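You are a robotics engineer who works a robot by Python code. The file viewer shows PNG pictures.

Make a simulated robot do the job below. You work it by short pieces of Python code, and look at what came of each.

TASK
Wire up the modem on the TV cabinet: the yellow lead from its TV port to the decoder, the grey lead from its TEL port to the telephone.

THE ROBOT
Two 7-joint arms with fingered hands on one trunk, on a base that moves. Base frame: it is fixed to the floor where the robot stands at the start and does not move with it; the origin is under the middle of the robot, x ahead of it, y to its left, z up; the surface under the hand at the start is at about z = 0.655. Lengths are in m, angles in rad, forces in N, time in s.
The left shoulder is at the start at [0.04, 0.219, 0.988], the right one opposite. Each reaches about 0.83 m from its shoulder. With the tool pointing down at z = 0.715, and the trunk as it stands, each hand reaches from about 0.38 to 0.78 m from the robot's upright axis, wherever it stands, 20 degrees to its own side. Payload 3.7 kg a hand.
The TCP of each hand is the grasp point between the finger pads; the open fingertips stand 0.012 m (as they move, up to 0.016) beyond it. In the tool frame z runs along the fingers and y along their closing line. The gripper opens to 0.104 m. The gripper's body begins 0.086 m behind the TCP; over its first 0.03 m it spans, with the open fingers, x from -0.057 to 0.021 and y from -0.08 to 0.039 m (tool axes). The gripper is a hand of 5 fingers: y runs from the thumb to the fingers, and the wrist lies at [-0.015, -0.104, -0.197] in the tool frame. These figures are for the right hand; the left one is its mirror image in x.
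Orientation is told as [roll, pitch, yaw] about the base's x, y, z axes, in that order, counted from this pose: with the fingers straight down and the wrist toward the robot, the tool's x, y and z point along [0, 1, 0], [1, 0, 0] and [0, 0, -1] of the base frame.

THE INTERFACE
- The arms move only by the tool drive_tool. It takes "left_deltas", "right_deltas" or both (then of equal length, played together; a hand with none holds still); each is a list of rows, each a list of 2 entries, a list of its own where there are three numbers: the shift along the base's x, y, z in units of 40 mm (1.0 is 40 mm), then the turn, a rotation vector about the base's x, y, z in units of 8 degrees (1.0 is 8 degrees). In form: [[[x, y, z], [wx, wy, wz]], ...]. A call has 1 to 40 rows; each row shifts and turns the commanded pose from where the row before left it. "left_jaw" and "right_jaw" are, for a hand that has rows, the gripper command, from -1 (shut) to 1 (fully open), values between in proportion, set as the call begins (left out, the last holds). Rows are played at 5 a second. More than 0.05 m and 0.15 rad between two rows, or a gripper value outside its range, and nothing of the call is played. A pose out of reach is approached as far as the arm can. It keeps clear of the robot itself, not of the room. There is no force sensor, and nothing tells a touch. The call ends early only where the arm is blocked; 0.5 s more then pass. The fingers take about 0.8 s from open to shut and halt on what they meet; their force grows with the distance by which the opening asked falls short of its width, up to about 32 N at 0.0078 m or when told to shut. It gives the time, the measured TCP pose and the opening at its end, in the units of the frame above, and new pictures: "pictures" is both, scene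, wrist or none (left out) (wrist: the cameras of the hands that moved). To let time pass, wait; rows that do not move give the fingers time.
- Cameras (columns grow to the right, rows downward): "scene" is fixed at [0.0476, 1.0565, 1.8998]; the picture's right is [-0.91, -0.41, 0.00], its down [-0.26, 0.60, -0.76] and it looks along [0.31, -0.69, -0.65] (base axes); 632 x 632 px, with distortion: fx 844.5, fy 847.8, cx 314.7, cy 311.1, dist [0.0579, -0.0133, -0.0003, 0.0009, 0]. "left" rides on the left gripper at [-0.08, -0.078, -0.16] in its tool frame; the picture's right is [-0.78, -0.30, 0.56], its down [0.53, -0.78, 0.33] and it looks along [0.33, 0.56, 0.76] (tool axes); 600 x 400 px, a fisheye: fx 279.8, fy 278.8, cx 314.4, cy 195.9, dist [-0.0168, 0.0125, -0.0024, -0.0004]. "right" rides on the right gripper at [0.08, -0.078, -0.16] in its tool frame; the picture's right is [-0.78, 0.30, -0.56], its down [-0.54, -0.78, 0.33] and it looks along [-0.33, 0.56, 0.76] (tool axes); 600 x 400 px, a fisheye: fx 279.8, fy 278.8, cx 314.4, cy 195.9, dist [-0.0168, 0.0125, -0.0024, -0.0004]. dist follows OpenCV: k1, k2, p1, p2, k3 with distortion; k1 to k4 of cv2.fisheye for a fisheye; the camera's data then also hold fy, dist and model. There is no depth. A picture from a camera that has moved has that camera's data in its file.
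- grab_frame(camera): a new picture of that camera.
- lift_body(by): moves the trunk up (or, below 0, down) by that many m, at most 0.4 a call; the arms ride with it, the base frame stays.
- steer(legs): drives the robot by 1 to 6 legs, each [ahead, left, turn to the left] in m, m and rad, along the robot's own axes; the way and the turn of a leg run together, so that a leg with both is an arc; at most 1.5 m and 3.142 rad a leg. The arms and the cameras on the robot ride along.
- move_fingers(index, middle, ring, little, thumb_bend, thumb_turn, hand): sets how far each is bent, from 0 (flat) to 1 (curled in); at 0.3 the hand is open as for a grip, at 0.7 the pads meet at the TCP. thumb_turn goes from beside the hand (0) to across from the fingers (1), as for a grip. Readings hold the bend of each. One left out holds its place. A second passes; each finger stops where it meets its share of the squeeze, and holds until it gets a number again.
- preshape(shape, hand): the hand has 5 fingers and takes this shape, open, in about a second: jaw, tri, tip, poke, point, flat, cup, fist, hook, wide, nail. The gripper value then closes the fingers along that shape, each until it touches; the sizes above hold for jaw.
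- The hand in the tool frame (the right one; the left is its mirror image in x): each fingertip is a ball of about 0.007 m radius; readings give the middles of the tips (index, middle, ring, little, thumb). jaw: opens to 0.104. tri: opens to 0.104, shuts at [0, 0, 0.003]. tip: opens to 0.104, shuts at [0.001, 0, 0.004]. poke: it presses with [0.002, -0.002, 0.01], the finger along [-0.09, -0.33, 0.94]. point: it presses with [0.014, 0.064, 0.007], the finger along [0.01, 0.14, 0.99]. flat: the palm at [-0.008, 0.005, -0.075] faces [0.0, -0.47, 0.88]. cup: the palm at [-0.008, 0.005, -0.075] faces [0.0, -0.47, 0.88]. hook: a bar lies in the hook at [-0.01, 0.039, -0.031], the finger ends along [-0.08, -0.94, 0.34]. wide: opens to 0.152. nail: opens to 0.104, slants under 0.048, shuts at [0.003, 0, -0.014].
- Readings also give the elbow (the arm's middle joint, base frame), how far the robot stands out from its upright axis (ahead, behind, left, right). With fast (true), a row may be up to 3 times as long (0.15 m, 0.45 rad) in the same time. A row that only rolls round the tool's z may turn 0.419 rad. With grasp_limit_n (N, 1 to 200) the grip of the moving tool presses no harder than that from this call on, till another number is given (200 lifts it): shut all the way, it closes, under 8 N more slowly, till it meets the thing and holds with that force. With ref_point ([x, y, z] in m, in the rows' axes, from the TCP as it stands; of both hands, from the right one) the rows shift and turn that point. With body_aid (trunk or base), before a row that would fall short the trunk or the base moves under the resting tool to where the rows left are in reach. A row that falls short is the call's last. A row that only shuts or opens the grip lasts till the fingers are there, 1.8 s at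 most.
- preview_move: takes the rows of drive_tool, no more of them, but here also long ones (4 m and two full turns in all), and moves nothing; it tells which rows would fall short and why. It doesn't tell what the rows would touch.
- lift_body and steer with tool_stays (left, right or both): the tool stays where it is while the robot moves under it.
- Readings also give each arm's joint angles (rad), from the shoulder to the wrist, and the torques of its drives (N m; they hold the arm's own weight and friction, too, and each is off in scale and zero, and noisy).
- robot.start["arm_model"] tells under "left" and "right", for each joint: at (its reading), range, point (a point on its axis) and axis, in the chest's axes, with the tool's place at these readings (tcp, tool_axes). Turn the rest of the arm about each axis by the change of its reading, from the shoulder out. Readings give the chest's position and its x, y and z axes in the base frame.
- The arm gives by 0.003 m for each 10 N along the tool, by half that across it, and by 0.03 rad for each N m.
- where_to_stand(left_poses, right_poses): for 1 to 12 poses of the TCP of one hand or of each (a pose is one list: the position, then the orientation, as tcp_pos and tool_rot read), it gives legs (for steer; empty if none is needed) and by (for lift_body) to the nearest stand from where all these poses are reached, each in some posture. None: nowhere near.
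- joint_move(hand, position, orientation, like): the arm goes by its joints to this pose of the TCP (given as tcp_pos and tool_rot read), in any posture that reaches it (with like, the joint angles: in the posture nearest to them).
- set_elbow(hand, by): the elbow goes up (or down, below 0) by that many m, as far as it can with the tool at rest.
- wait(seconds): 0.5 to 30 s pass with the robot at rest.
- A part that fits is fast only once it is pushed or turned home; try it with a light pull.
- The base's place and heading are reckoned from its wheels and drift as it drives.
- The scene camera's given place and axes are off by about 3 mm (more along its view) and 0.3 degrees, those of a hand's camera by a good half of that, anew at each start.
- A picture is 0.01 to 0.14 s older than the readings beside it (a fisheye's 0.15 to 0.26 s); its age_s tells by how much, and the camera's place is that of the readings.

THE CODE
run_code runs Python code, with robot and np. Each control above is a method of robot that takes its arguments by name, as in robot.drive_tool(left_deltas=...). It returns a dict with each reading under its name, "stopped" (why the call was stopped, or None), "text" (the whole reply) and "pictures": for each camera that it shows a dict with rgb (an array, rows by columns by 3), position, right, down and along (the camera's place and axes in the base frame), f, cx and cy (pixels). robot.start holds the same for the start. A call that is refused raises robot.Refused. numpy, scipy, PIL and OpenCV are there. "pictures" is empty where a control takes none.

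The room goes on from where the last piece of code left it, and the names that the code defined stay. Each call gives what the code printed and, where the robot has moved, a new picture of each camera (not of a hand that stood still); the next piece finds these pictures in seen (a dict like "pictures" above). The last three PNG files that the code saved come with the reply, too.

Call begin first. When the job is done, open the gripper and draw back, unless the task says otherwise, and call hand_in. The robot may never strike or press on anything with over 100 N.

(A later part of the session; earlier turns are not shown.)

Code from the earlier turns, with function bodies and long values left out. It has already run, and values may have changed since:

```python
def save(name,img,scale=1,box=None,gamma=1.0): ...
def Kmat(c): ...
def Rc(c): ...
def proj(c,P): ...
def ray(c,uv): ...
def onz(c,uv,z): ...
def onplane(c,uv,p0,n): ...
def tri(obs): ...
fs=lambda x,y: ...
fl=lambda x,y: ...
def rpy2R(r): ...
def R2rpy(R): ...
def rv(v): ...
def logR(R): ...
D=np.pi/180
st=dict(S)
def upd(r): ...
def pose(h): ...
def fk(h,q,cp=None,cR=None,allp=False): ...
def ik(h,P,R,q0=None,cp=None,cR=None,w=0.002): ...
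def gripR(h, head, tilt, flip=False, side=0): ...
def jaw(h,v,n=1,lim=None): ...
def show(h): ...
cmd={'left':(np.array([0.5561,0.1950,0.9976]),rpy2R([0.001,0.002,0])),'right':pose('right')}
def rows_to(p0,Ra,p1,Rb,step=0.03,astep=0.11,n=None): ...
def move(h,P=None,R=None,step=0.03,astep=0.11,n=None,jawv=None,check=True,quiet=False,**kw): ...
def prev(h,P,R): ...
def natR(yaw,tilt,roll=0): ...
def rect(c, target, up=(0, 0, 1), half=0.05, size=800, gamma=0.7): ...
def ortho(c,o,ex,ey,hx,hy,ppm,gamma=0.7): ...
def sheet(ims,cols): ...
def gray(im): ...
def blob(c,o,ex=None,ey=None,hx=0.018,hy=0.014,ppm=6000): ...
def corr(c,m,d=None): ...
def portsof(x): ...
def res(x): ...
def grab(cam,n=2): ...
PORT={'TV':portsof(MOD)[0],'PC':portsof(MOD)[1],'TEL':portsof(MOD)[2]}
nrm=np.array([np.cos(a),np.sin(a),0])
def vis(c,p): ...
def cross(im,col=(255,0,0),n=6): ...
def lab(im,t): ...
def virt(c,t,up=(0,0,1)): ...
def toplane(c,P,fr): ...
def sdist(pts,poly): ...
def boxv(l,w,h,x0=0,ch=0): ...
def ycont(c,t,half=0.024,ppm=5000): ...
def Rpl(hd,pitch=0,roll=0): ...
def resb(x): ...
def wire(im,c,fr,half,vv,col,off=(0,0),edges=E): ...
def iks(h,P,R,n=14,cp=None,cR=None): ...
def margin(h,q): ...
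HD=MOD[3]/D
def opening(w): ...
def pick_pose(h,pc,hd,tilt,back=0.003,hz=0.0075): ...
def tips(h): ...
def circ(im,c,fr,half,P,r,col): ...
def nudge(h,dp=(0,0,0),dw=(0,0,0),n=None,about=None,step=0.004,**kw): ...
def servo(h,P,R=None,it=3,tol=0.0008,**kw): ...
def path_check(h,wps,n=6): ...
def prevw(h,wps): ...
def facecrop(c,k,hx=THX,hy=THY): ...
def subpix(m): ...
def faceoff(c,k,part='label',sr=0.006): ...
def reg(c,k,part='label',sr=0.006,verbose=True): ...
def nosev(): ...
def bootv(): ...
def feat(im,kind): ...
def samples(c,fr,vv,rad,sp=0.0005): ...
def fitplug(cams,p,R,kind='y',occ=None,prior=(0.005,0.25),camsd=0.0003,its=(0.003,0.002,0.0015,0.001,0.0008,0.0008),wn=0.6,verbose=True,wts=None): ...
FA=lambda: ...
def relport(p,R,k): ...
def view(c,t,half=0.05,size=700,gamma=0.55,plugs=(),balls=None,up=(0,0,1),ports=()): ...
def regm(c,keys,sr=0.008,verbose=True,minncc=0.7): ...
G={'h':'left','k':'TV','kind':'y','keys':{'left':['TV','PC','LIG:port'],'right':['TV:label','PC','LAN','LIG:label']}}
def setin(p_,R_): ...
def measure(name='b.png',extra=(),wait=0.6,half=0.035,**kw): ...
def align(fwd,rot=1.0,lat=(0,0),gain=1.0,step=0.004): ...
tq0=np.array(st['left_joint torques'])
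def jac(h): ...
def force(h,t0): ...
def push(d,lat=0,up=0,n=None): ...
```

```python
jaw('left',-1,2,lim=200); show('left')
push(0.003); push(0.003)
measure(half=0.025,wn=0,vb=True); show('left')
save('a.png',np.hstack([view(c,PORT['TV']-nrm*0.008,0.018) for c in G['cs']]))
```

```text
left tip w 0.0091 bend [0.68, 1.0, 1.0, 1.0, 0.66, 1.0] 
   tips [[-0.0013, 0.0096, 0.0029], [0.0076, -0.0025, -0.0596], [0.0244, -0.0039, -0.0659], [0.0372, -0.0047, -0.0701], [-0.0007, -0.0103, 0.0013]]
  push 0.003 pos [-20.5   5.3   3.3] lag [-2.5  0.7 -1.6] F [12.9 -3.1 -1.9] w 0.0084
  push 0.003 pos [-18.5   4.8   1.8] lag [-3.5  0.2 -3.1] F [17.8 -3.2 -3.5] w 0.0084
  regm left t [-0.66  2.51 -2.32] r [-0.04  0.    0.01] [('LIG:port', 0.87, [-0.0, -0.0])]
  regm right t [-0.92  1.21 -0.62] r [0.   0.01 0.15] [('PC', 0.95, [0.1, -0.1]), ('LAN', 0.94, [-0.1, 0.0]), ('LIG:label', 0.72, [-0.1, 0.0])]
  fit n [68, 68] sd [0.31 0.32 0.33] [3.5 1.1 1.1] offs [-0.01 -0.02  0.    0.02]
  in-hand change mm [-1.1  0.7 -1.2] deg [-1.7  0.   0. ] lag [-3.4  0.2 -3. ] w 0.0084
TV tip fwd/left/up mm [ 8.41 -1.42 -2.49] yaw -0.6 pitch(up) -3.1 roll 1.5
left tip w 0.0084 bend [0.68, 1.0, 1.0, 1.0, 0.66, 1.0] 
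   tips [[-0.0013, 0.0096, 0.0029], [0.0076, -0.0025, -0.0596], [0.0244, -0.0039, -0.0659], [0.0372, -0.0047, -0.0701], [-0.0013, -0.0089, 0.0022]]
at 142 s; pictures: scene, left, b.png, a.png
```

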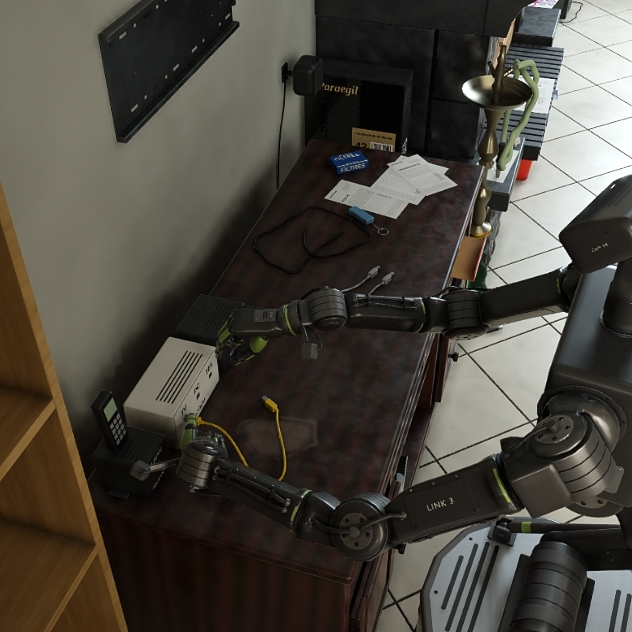

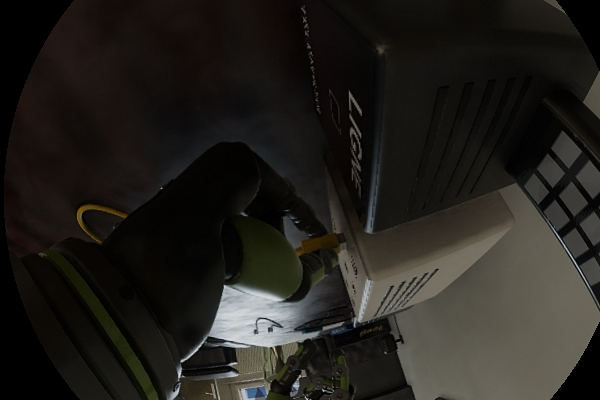

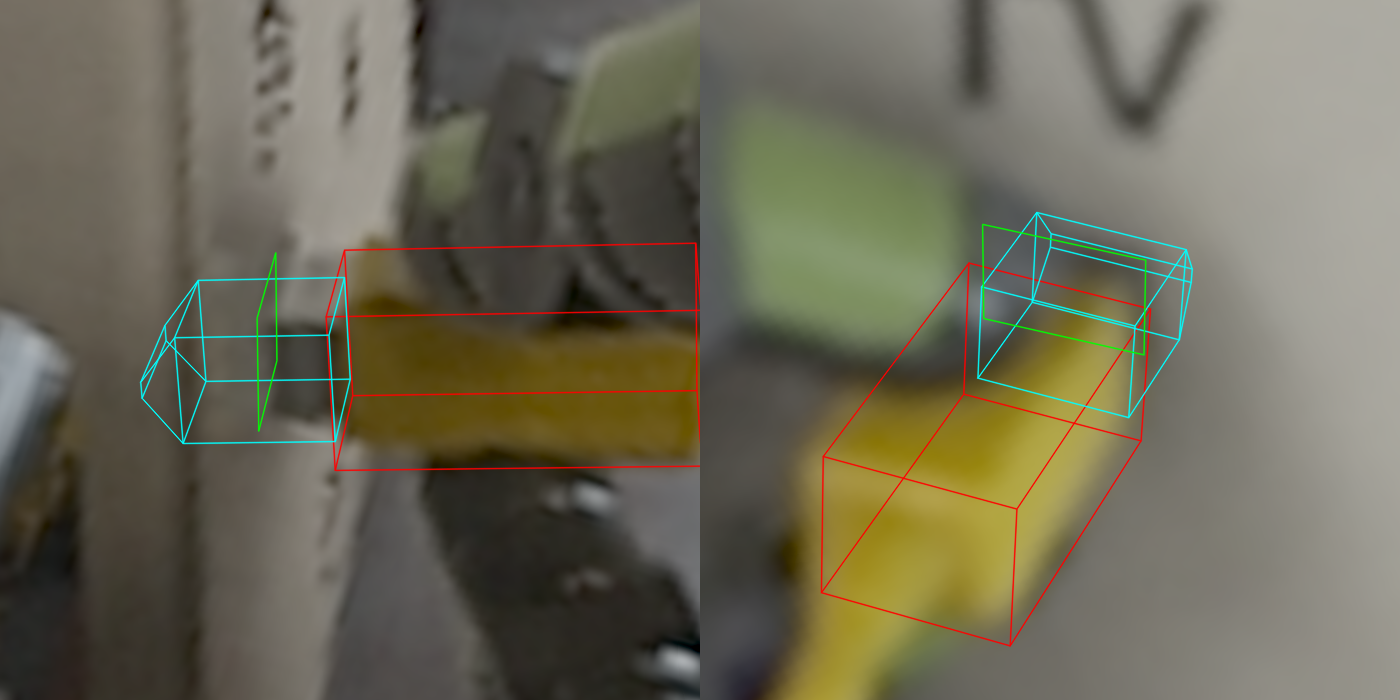

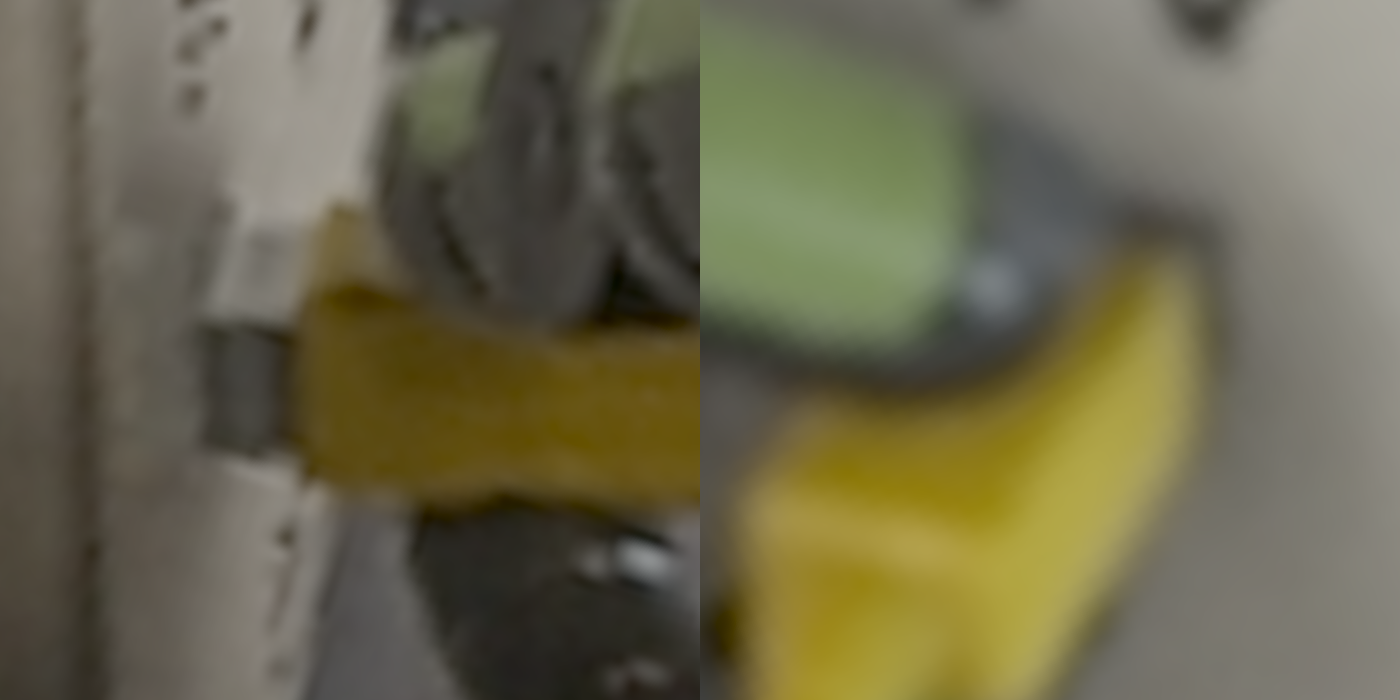

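```python
ims=[]
def snap(h=None,half=0.018,size=450):
    h=h or G['h']; c=grab(h,2); c['position']=c['position']+G['cs'][0 if h=='left' else 1]['shift']; return view(c,PORT[G['k']]-nrm*0.008,half,size)
for i in range(3):
    push(0.002); ims.append(snap())
save('a.png',np.hstack(ims)); show('left')
```

```text
push 0.002 pos [-18.5   5.2   2.3] lag [-5.5  0.6 -2.6] F [19.2 -2.8 -3.4] w 0.0084
  push 0.002 pos [-13.7   5.5   1.6] lag [-2.7  1.  -3.3] F [16.5 -3.6 -2.6] w 0.0085
  push 0.002 pos [-13.4   5.3   1.7] lag [-4.4  0.8 -3.2] F [16.6 -2.9 -1.3] w 0.0085
left tip w 0.0085 bend [0.68, 1.0, 1.0, 1.0, 0.66, 1.0] 
   tips [[-0.0013, 0.0096, 0.0029], [0.0076, -0.0025, -0.0596], [0.0244, -0.0039, -0.0659], [0.0372, -0.0047, -0.0701], [-0.0026, -0.009, 0.0017]]
at 144 s; pictures: scene, left, a.png
```

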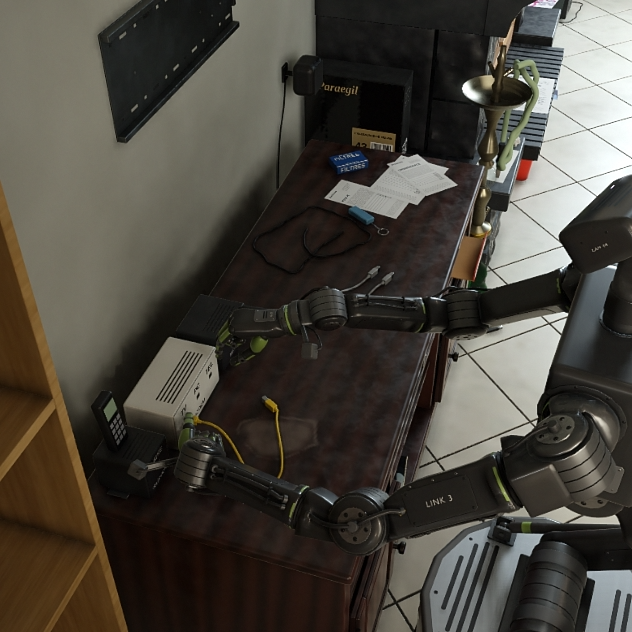

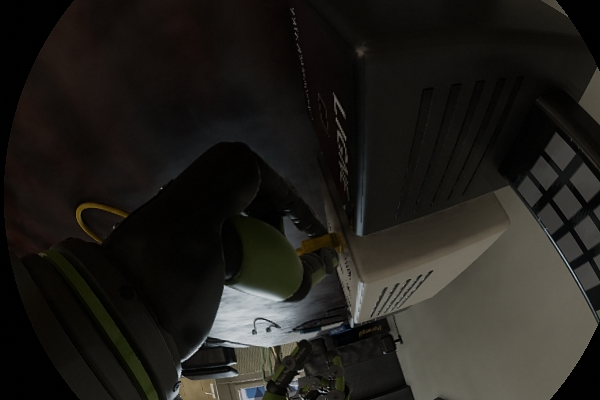

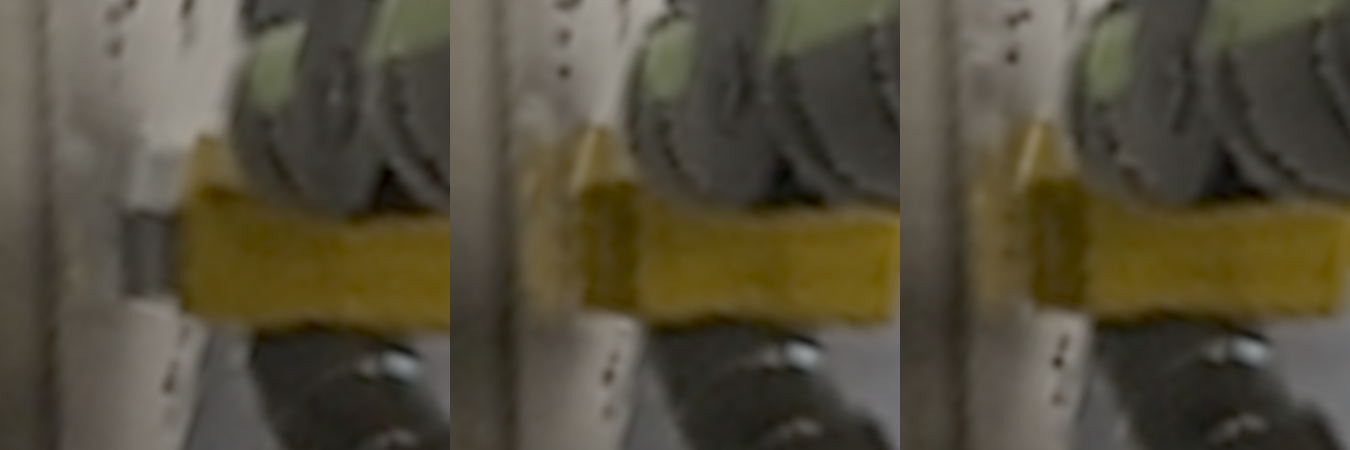

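```python
ims=[]
push(-0.005,0,-0.001); ims.append(snap())
push(-0.002); ims.append(snap())
push(-0.0015); ims.append(snap())
push(0.003)
save('a.png',np.hstack(ims)); show('left')
```

```text
push -0.005 pos [-14.3   5.2   1.6] lag [-0.2  0.6 -2.3] F [ 8.  -1.8 -1. ] w 0.0085
  push -0.002 pos [-16.1   5.    3.4] lag [-0.1  0.4 -0.5] F [ 4.5 -0.8 -0.3] w 0.0085
  push -0.0015 pos [-16.4   4.8   3.4] lag [ 1.1  0.3 -0.5] F [ 2.6 -0.3 -0.6] w 0.0085
  push 0.003 pos [-16.    5.1   3.4] lag [-1.5  0.5 -0.5] F [ 9.4 -0.8 -2.2] w 0.0084
left tip w 0.0084 bend [0.68, 1.0, 1.0, 1.0, 0.66, 1.0] 
   tips [[-0.0013, 0.0096, 0.0029], [0.0076, -0.0025, -0.0596], [0.0244, -0.0039, -0.0659], [0.0372, -0.0047, -0.0701], [-0.0023, -0.0104, 0.0016]]
at 148 s; pictures: scene, a.png
```

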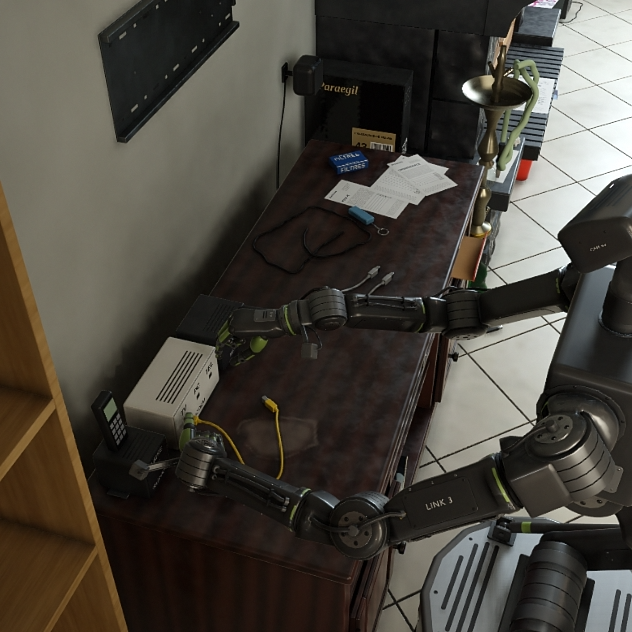

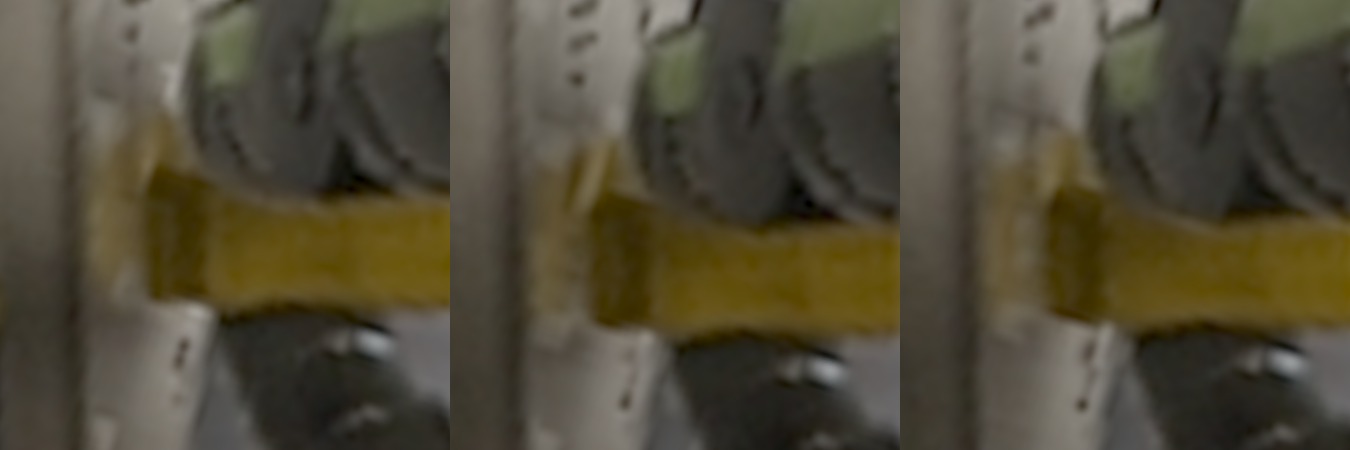

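```python
ims=[]
push(-0.005); ims.append(snap())
push(-0.002); ims.append(snap())
push(0.009); ims.append(snap()); push(-0.003)
save('a.png',np.hstack(ims)); show('left')
```

```text
push -0.005 pos [-16.3   4.4   2.3] lag [ 3.3 -0.1 -1.6] F [-4.1  0.8  0.1] w 0.0083
  push -0.002 pos [-16.7   4.2   3.7] lag [ 4.8 -0.4 -0.2] F [-7.3  0.5  0.5] w 0.0084
  push 0.009 pos [-14.4   5.4   1.2] lag [-1.9  0.9 -2.7] F [12.9 -2.7 -3. ] w 0.0083
  push -0.003 pos [-14.5   5.7   2.4] lag [ 1.   1.2 -1.5] F [ 3.3 -1.2 -0.7] w 0.0084
left tip w 0.0084 bend [0.69, 1.0, 1.0, 1.0, 0.66, 1.0] 
   tips [[-0.0013, 0.0096, 0.0029], [0.0076, -0.0025, -0.0596], [0.0244, -0.0039, -0.0659], [0.0372, -0.0047, -0.0701], [-0.0013, -0.0101, 0.0024]]
at 154 s; pictures: scene, a.png
```

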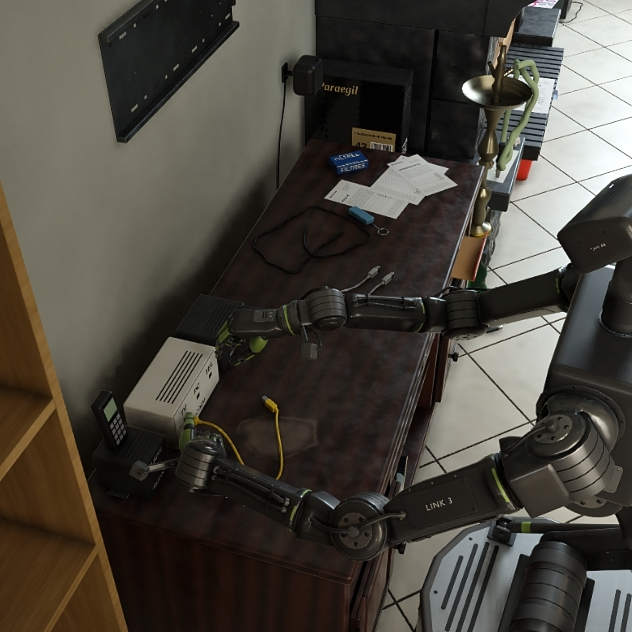

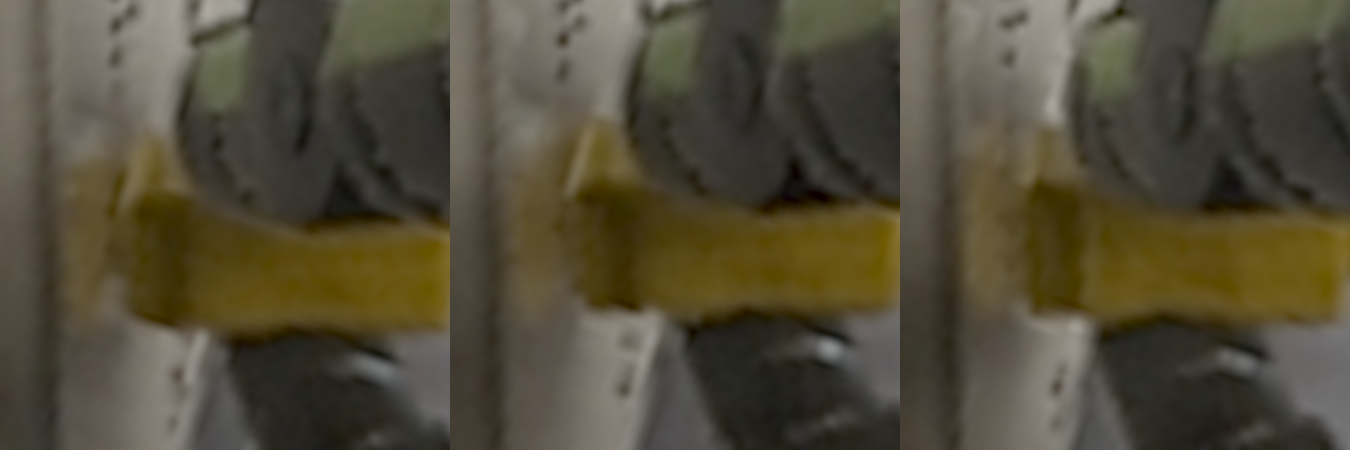

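```python
jaw('left',opening(0.025),5); upd(robot.wait(seconds=0.5)); show('left'); im1=snap(half=0.03)
zt=cmd['left'][1][:,2].copy(); zt[2]=0; zt/=np.linalg.norm(zt)
nudge('left',-zt*0.035,step=0.005); print(pose('left')[0]-cmd['left'][0])
nudge('left',-zt*0.01-nrm*0.02+[0,0,0.06],step=0.015)
move('left',(0.60,0.20,0.82),gripR('left',-20,28,side=-40))
move('left',(0.62,0.17,0.80),natR(10,30))
move('right',(0.62,-0.10,0.80),natR(20,30))
upd(robot.wait(seconds=0.6)); cl,cr=grab('left',3),grab('right',3)
save('a.png',np.hstack([view(c,PORT['TV']-nrm*0.012,0.035) for c in (cl,cr)]))
Y2=onz(grab('scene'),(270,404),0.661); print(Y2)
save('b.png',np.hstack([view(c,Y2,0.04) for c in (cl,cr)]))
```

```text
left tip w 0.023 bend [0.59, 0.93, 0.95, 0.96, 0.61, 1.0] 
   tips [[-0.0009, 0.0202, 0.004], [0.0088, -0.004, -0.0469], [0.025, -0.0072, -0.0555], [0.0357, -0.0079, -0.0621], [0.0007, -0.0211, 0.0027]]
[ 0.0011  0.0009 -0.002 ]
left at [0.601  0.2005 0.8196] err mm [ 1.   0.5 -0.4] deg [0.1  0.09 0.55] q [ 1.23  0.71 -0.93  1.51  1.14 -1.59  2.17] elb [0.278, 0.412, 0.9137]
left at [0.622  0.1705 0.7994] err mm [ 2.   0.5 -0.6] deg [-0.37 -0.21  0.14] q [ 1.33  0.7  -1.49  1.84  0.21 -1.32  1.5 ] elb [0.2905, 0.4073, 0.9326]
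right at [ 0.6184 -0.1009  0.8004] err mm [-1.6 -0.9  0.4] deg [-0.13 -0.38  0.37] q [ 0.74  0.47 -0.62  1.79  0.4  -0.99  0.43] elb [0.2466, -0.3527, 0.7872]
[0.6    0.0322 0.661 ]
at 169 s; pictures: scene, right, left, a.png, b.png
```

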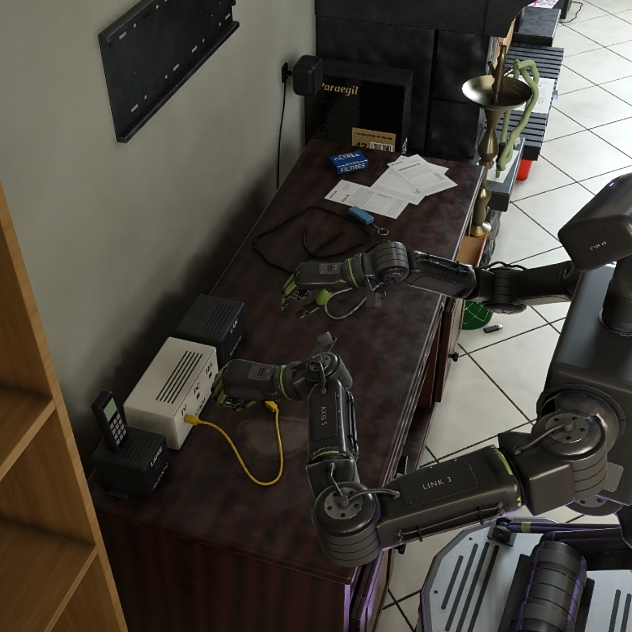

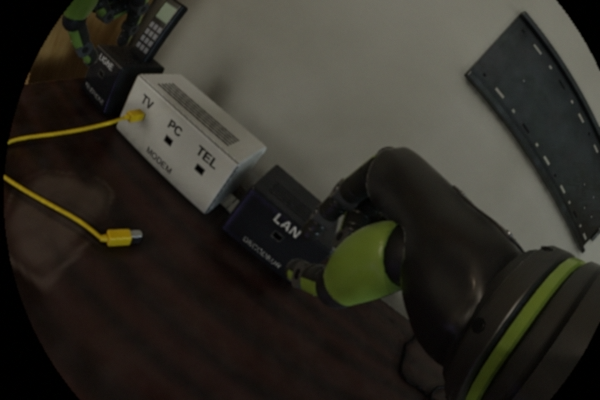

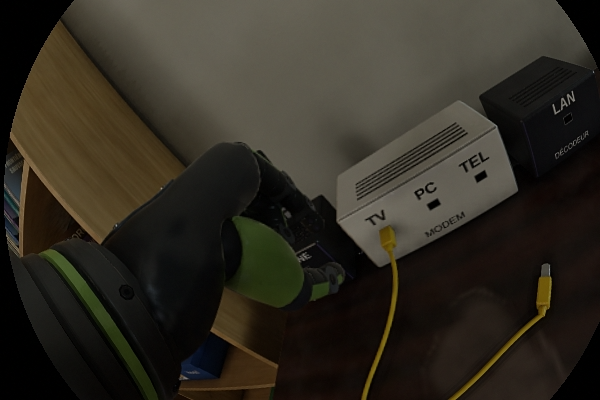

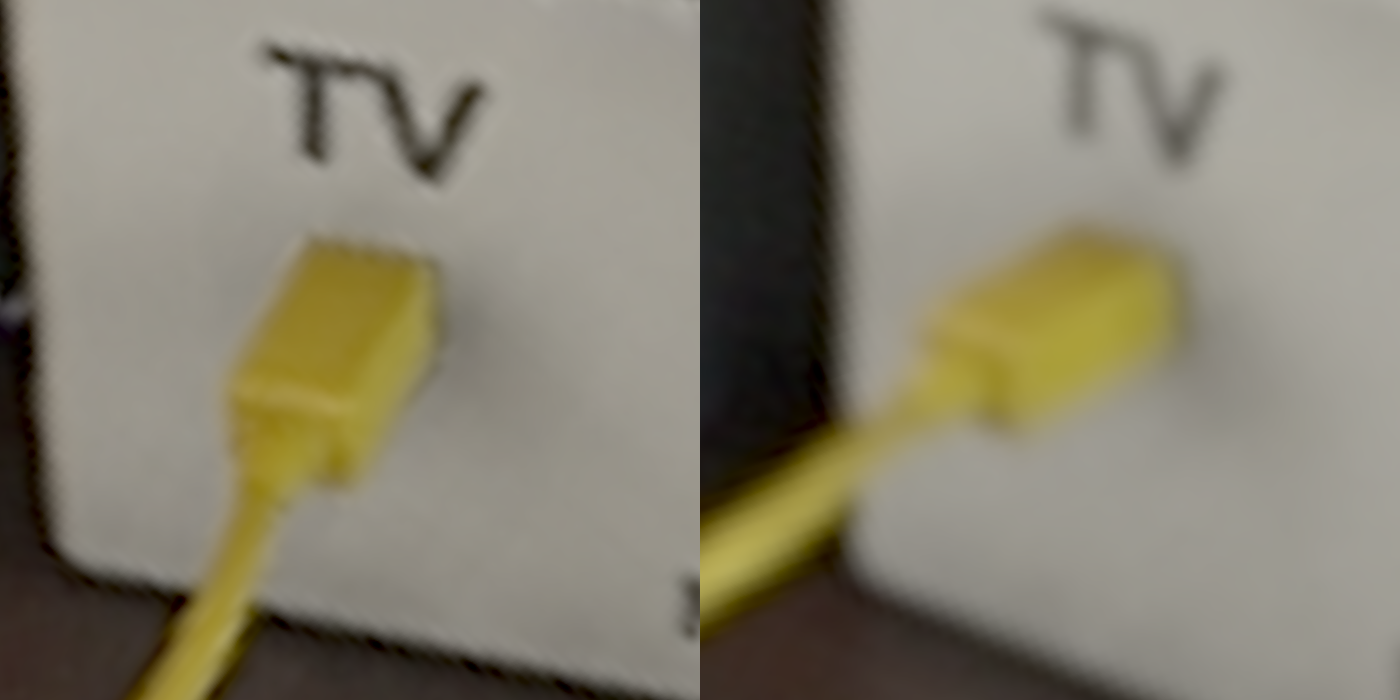

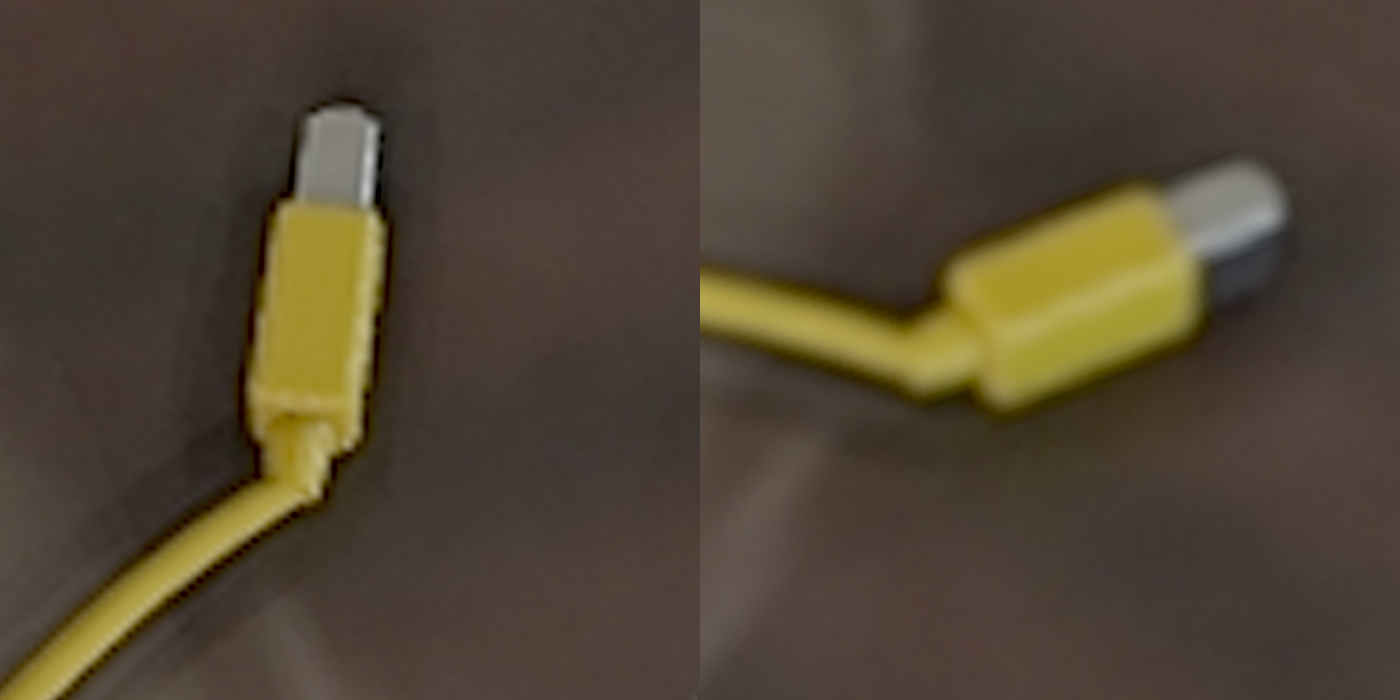

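```python
BODY=[0.0252,0.0112,0.0135]
clr=regm(cl,['PC','TEL','LAN']); crr=regm(cr,['PC','TEL','LAN'])
p2,R2=fitplug([clr,crr],[0.604,0.033,0.6605],Rpl(-26*D)); hd2=np.arctan2(R2[1,0],R2[0,0])/D; print(p2,hd2,R2[2])
save('b.png',np.hstack([view(c,p2,0.035,plugs=[(p2,R2)]) for c in (clr,crr)]))
def pick_pose(h,pc,hd,tilt,back=0.003,flip=False,z=0.6660):
    R=gripR(h,hd,tilt,flip); u=np.array([np.cos(hd*D),np.sin(hd*D),0])
    b=np.array(pc)-u*back-R@np.array([0,0,0.0035]); b[2]=z
    return b,R
Pg,Rg=pick_pose('right',p2,hd2,10,back=0,flip=True)
Pp,Rp=pick_pose('right',(0.655,-0.09,0),22,10,back=0,flip=True)
wps=[(Pg+[0,0,0.08],Rg),(Pg,Rg),(Pp+[0,0,0.02],Rp),(Pp,Rp)]
path_check('right',wps,2); prevw('right',wps)
for turn in [10,18]:
    cR=rv([0,0,turn*D]); cp=np.array([0,0,0.9865]); q=np.array([1.1,0.3,-1.1,1.3,0.2,-1.6,2.1])
    for P,R in [pick_pose('right',(0.655,-0.09,0),22,30),(PORT['LAN']-nrm*0.06+[0,0,0.03],gripR('right',HD,30,side=45)),(PORT['LAN']-nrm*0.012,gripR('right',HD,30,side=90))]:
        q,e=ik('right',P,R,q,cp,cR); print(turn,round(e,4),np.round(q,2),np.round(fk('right',q,cp,cR,True)[2][3],2))
```

```text
regm left t [ 1.1  -0.77  0.52] r [ 0.03 -0.02 -0.03] [('PC', 0.95, [0.0, -0.0]), ('TEL', 1.0, [-0.0, 0.0]), ('LAN', 0.99, [0.0, 0.0])]
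  regm right t [-0.88  0.1  -1.85] r [-0.04  0.05  0.03] [('PC', 0.9, [-0.0, -0.0]), ('TEL', 0.95, [0.0, 0.0]), ('LAN', 0.93, [-0.0, -0.0])]
  fit n [97, 40, 101, 15] sd [0.51 0.25 0.78] [1.3 1.5 0.6] offs [ 0.09 -0.09 -0.13  0.04]
[0.6072 0.0321 0.6574] -25.00255742088004 [ 0.0356 -0.1772  0.9835]
0.0 [ 1.15  0.49 -1.12  1.55  0.87 -0.9   0.22] [ 0.31 -0.35  0.88] [ 0.49 -0.13  0.93]
0.0 [ 1.32  0.21 -1.28  1.15  1.26 -1.01 -0.31] [ 0.35 -0.27  0.92] [ 0.54 -0.05  0.94]
0.0 [ 1.24  0.2  -1.27  1.12  1.21 -0.96 -0.35] [ 0.34 -0.26  0.89] [ 0.54 -0.05  0.9 ]
0.0 [ 1.16  0.18 -1.25  1.06  1.17 -0.91 -0.39] [ 0.33 -0.26  0.87] [ 0.54 -0.05  0.86]
0.0 [ 1.21  0.15 -1.08  0.7   1.56 -1.14 -1.26] [ 0.34 -0.25  0.89] [ 0.61 -0.13  0.87]
0.027 [ 1.36  0.01 -0.79  0.13  1.44 -1.47 -1.99] [ 0.35 -0.21  0.94] [ 0.64 -0.2   0.89]
0.0284 [ 1.34  0.01 -0.79  0.13  1.43 -1.45 -2.  ] [ 0.35 -0.21  0.93] [ 0.64 -0.2   0.88]
0.03 [ 1.32  0.01 -0.77  0.13  1.42 -1.44 -2.01] [ 0.35 -0.21  0.93] [ 0.64 -0.2   0.87]
16 right hand would fall short: row 14, 15, 16 (row 14: the arm is stretched; short by 0.011 m and 0.07 rad; no clear posture reaches the last pose from here; it does with the base 0.1 m ahead and 0.0 to the left; it does with the tool turned by [0.192, -0.489, 0.0] rad about the base axes; with body_aid the robot looks for a place from which the rows are in reach)
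right fingertips at the last pose, as now bent (base frame): [[0.648, -0.077, 0.663], [0.656, -0.095, 0.715], [0.671, -0.092, 0.726], [
10 0.0 [ 0.61  0.07 -0.4   1.41 -0.43 -1.58  1.81] [ 0.27 -0.19  0.74]
10 0.0 [ 0.99  0.47 -0.68  1.27  0.72 -1.51  2.41] [ 0.34 -0.29  0.84]
10 0.0 [ 1.    0.38 -0.45  0.57  1.46 -1.14  1.84] [ 0.35 -0.27  0.84]
18 0.0 [ 0.49  0.06 -0.16  1.56 -0.55 -1.58  1.68] [ 0.27 -0.16  0.72]
18 0.0 [ 0.86  0.66 -0.58  1.44  0.76 -1.55  2.48] [ 0.36 -0.31  0.83]
18 0.0 [ 0.8   0.59 -0.36  0.86  1.49 -1.14  1.98] [ 0.35 -0.3   0.82]
at 169 s; pictures: scene, b.png
```

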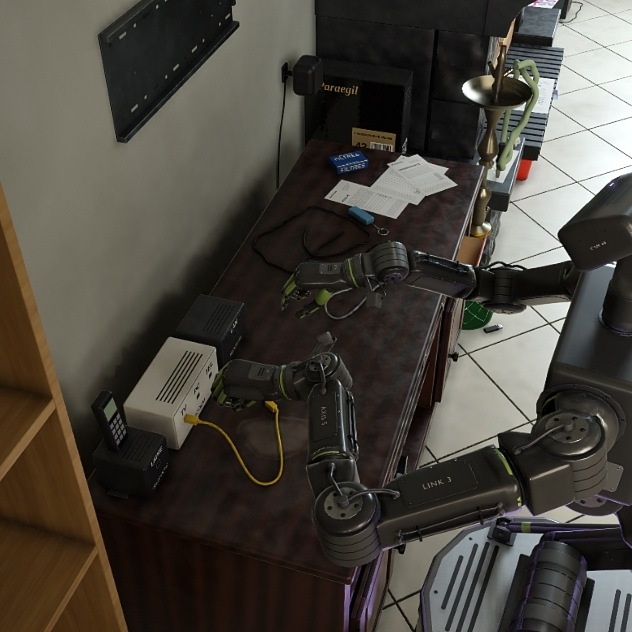

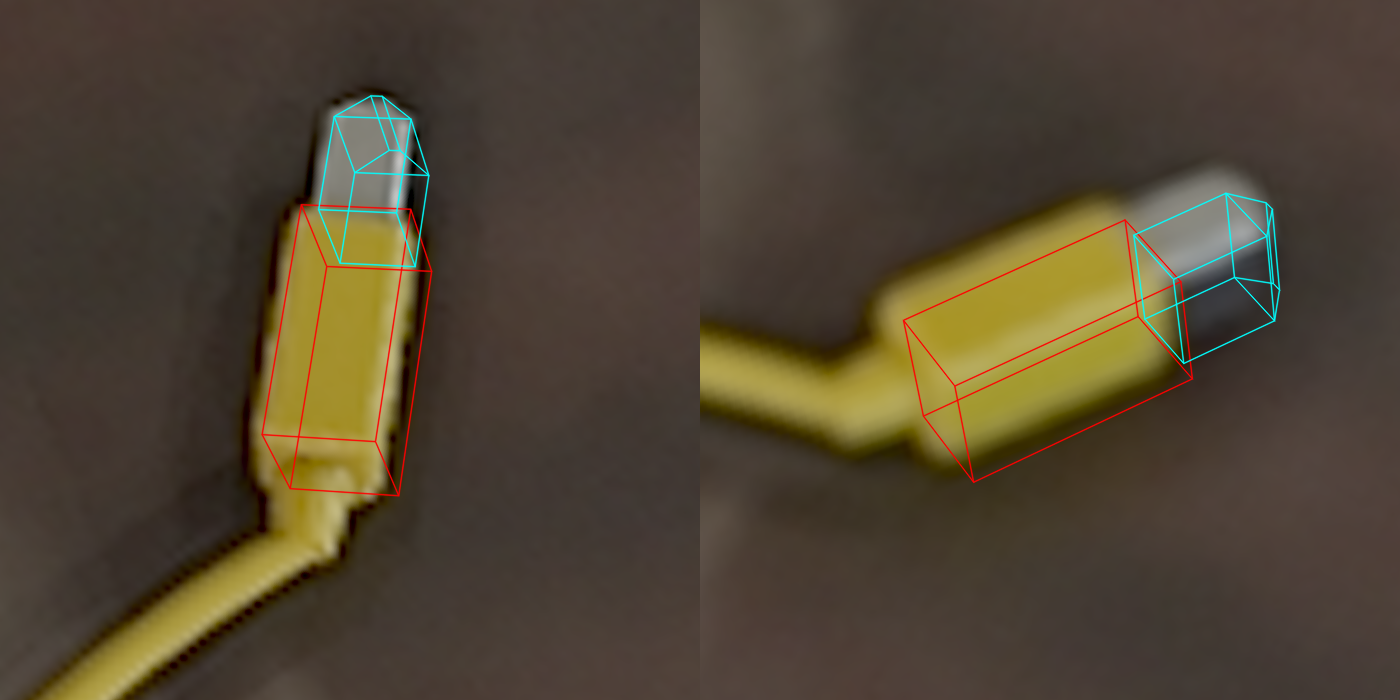

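```python
p0_=np.array([0.604,0.033,0.6605]); R0_=Rpl(-26*D)
def fv(c,p):
    fr=virt(c,p); im=ortho(c,fr[0],fr[1],fr[2],0.035,0.035,5000,0.7); F=feat(im,'y'); return np.hstack([view(c,p,0.035,350,plugs=[(p0_,R0_)]),np.dstack([np.clip(F*1.5,0,255).astype(np.uint8)]*3)])
save('a.png',np.vstack([np.hstack([fv(c,p0_) for c in cs]) for cs in [(clr,crr),(cl,cr)]]))
for its in [(0.003,),(0.0015,),(0.0015,0.001,0.001)]:
    for wn in [0,0.6]:
        p,R=fitplug([clr,crr],p0_,R0_,its=its,wn=wn,verbose=False); print(its,wn,p,logR(R@R0_.T)/D)
```

```text
(0.003,) 0 [0.6066 0.0321 0.6581] [-8.3964  2.3934 -0.9161]
(0.003,) 0.6 [0.6066 0.0322 0.6582] [-9.9747  1.8117  1.11  ]
(0.0015,) 0 [0.6058 0.0324 0.6587] [-7.8447  2.1468 -0.352 ]
(0.0015,) 0.6 [0.6058 0.0325 0.6587] [-7.9123  2.5242  0.0513]
(0.0015, 0.001, 0.001) 0 [0.607  0.0321 0.6575] [-9.3557  0.8599 -0.8355]
(0.0015, 0.001, 0.001) 0.6 [0.6071 0.0322 0.6574] [-9.9479  2.4729  0.5354]
at 169 s; pictures: a.png
```

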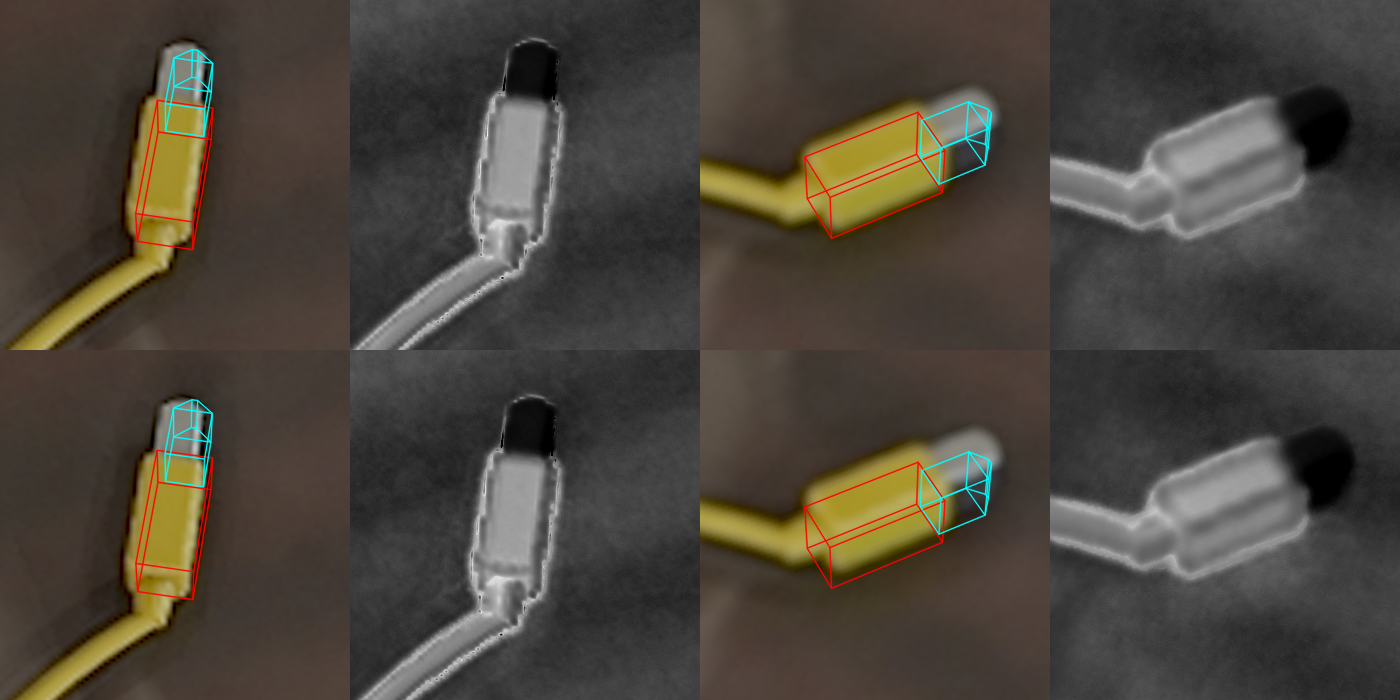

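```python
def feat(im,kind):
    im=im.astype(np.float32)
    if kind=='y': return (im[...,0]-im[...,2])
    return im.mean(2)
p2,R2=fitplug([clr,crr],p0_,R0_); hd2=np.arctan2(R2[1,0],R2[0,0])/D; print(p2,hd2,R2[2])
save('b.png',np.hstack([view(c,p2,0.035,plugs=[(p2,R2)]) for c in (clr,crr)]))
print(st['robot x, y, heading'],st['chest position'],st['chest axes'])
move('left',(0.58,0.14,0.84),natR(0,28)); move('right',(0.56,-0.22,0.84),natR(20,25))
r=upd(robot.steer(legs=[[0,0,14*D]])); print(r['text'])
for h in cmd: cmd[h]=pose(h)
```

```text
fit n [106, 35, 111, 44] sd [0.49 0.24 0.74] [0.9 1.1 0.5] offs [ 0.06 -0.01 -0.06 -0.  ]
[0.6066 0.0337 0.659 ] -26.88824759470595 [ 0.1498 -0.162   0.9754]
[0.0015, 0.0016, 0.0] [0.0021, -0.0005, 0.9901] [[1.0, 0.0, -0.0019], [0.0, 1.0, -0.0002], [0.0019, 0.0002, 1.0]]
left at [0.5813 0.1401 0.8398] err mm [ 1.3  0.1 -0.2] deg [-0.51  0.04  0.25] q [ 1.42  0.77 -1.46  2.01  0.37 -1.29  1.39] elb [0.2784, 0.4249, 0.9544]
right at [ 0.5599 -0.2219  0.8425] err mm [-0.1 -1.9  2.5] deg [-0.07 -0.25  0.27] q [ 0.7   0.85 -0.44  2.    0.81 -1.09  0.35] elb [0.1928, -0.4489, 0.8321]
time_s: 173.4
left_tcp_pos: [0.5285, 0.278, 0.8395]
left_tool_rot: [-0.008, -0.489, 0.258]
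left_width: 0.023
left_shape: tip
left_bend: [0.59, 0.93, 0.95, 0.96, 0.61, 1.0]
left_fingertips: [[-0.0009, 0.0202, 0.004], [0.0088, -0.004, -0.0469], [0.025, -0.0072, -0.0555], [0.0357, -0.0079, -0.0621], [0.0007, -0.0211, 0.0027]]
left_joint angles: [1.419, 0.764, -1.463, 2.007, 0.372, -1.288, 1.389]
left_joint torques: [11.36, 0.04, 4.87, -0.67, -0.71, -0.08, 0.0]
left_elbow: [0.1677, 0.4804, 0.9556]
right_tcp_pos: [0.5964, -0.0774, 0.8428]
right_tool_rot: [-0.004, -0.438, 0.604]
right_width: 0.0129
right_shape: tip
right_bend: [0.64, 0.93, 0.95, 0.96, 0.67, 1.0]
right_fingertips: [[0.0013, 0.0147, 0.0038], [-0.0093, -0.0046, -0.047], [-0.0249, -0.0072, -0.0549], [-0.0374, -0.0079, -0.0612], [0.0005, -0.0162, 0.0035]]
right_joint angles: [0.7, 0.846, -0.442, 1.997, 0.813, -1.089, 0.354]
right_joint torques: [11.35, 3.78, 5.88, 3.53, -0.07, 1.3, -0.05]
right_elbow: [0.2967, -0.3901, 0.8355]
trunk travel left (down, up): [-0.225, 0.247]
robot x, y, heading: [0.0025, 0.0013, 0.247]
stands out: [0.612, 0.428, 0.489, 0.531]
chest position: [0.0011, 0.0004, 0.987]
chest axes: [[0.9693, 0.2458, -0.0014], [-0.2458, 0.9693, 0.0006], [0.0016, -0.0002, 1.0]]
at 173 s; pictures: scene, right, left, b.png
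```

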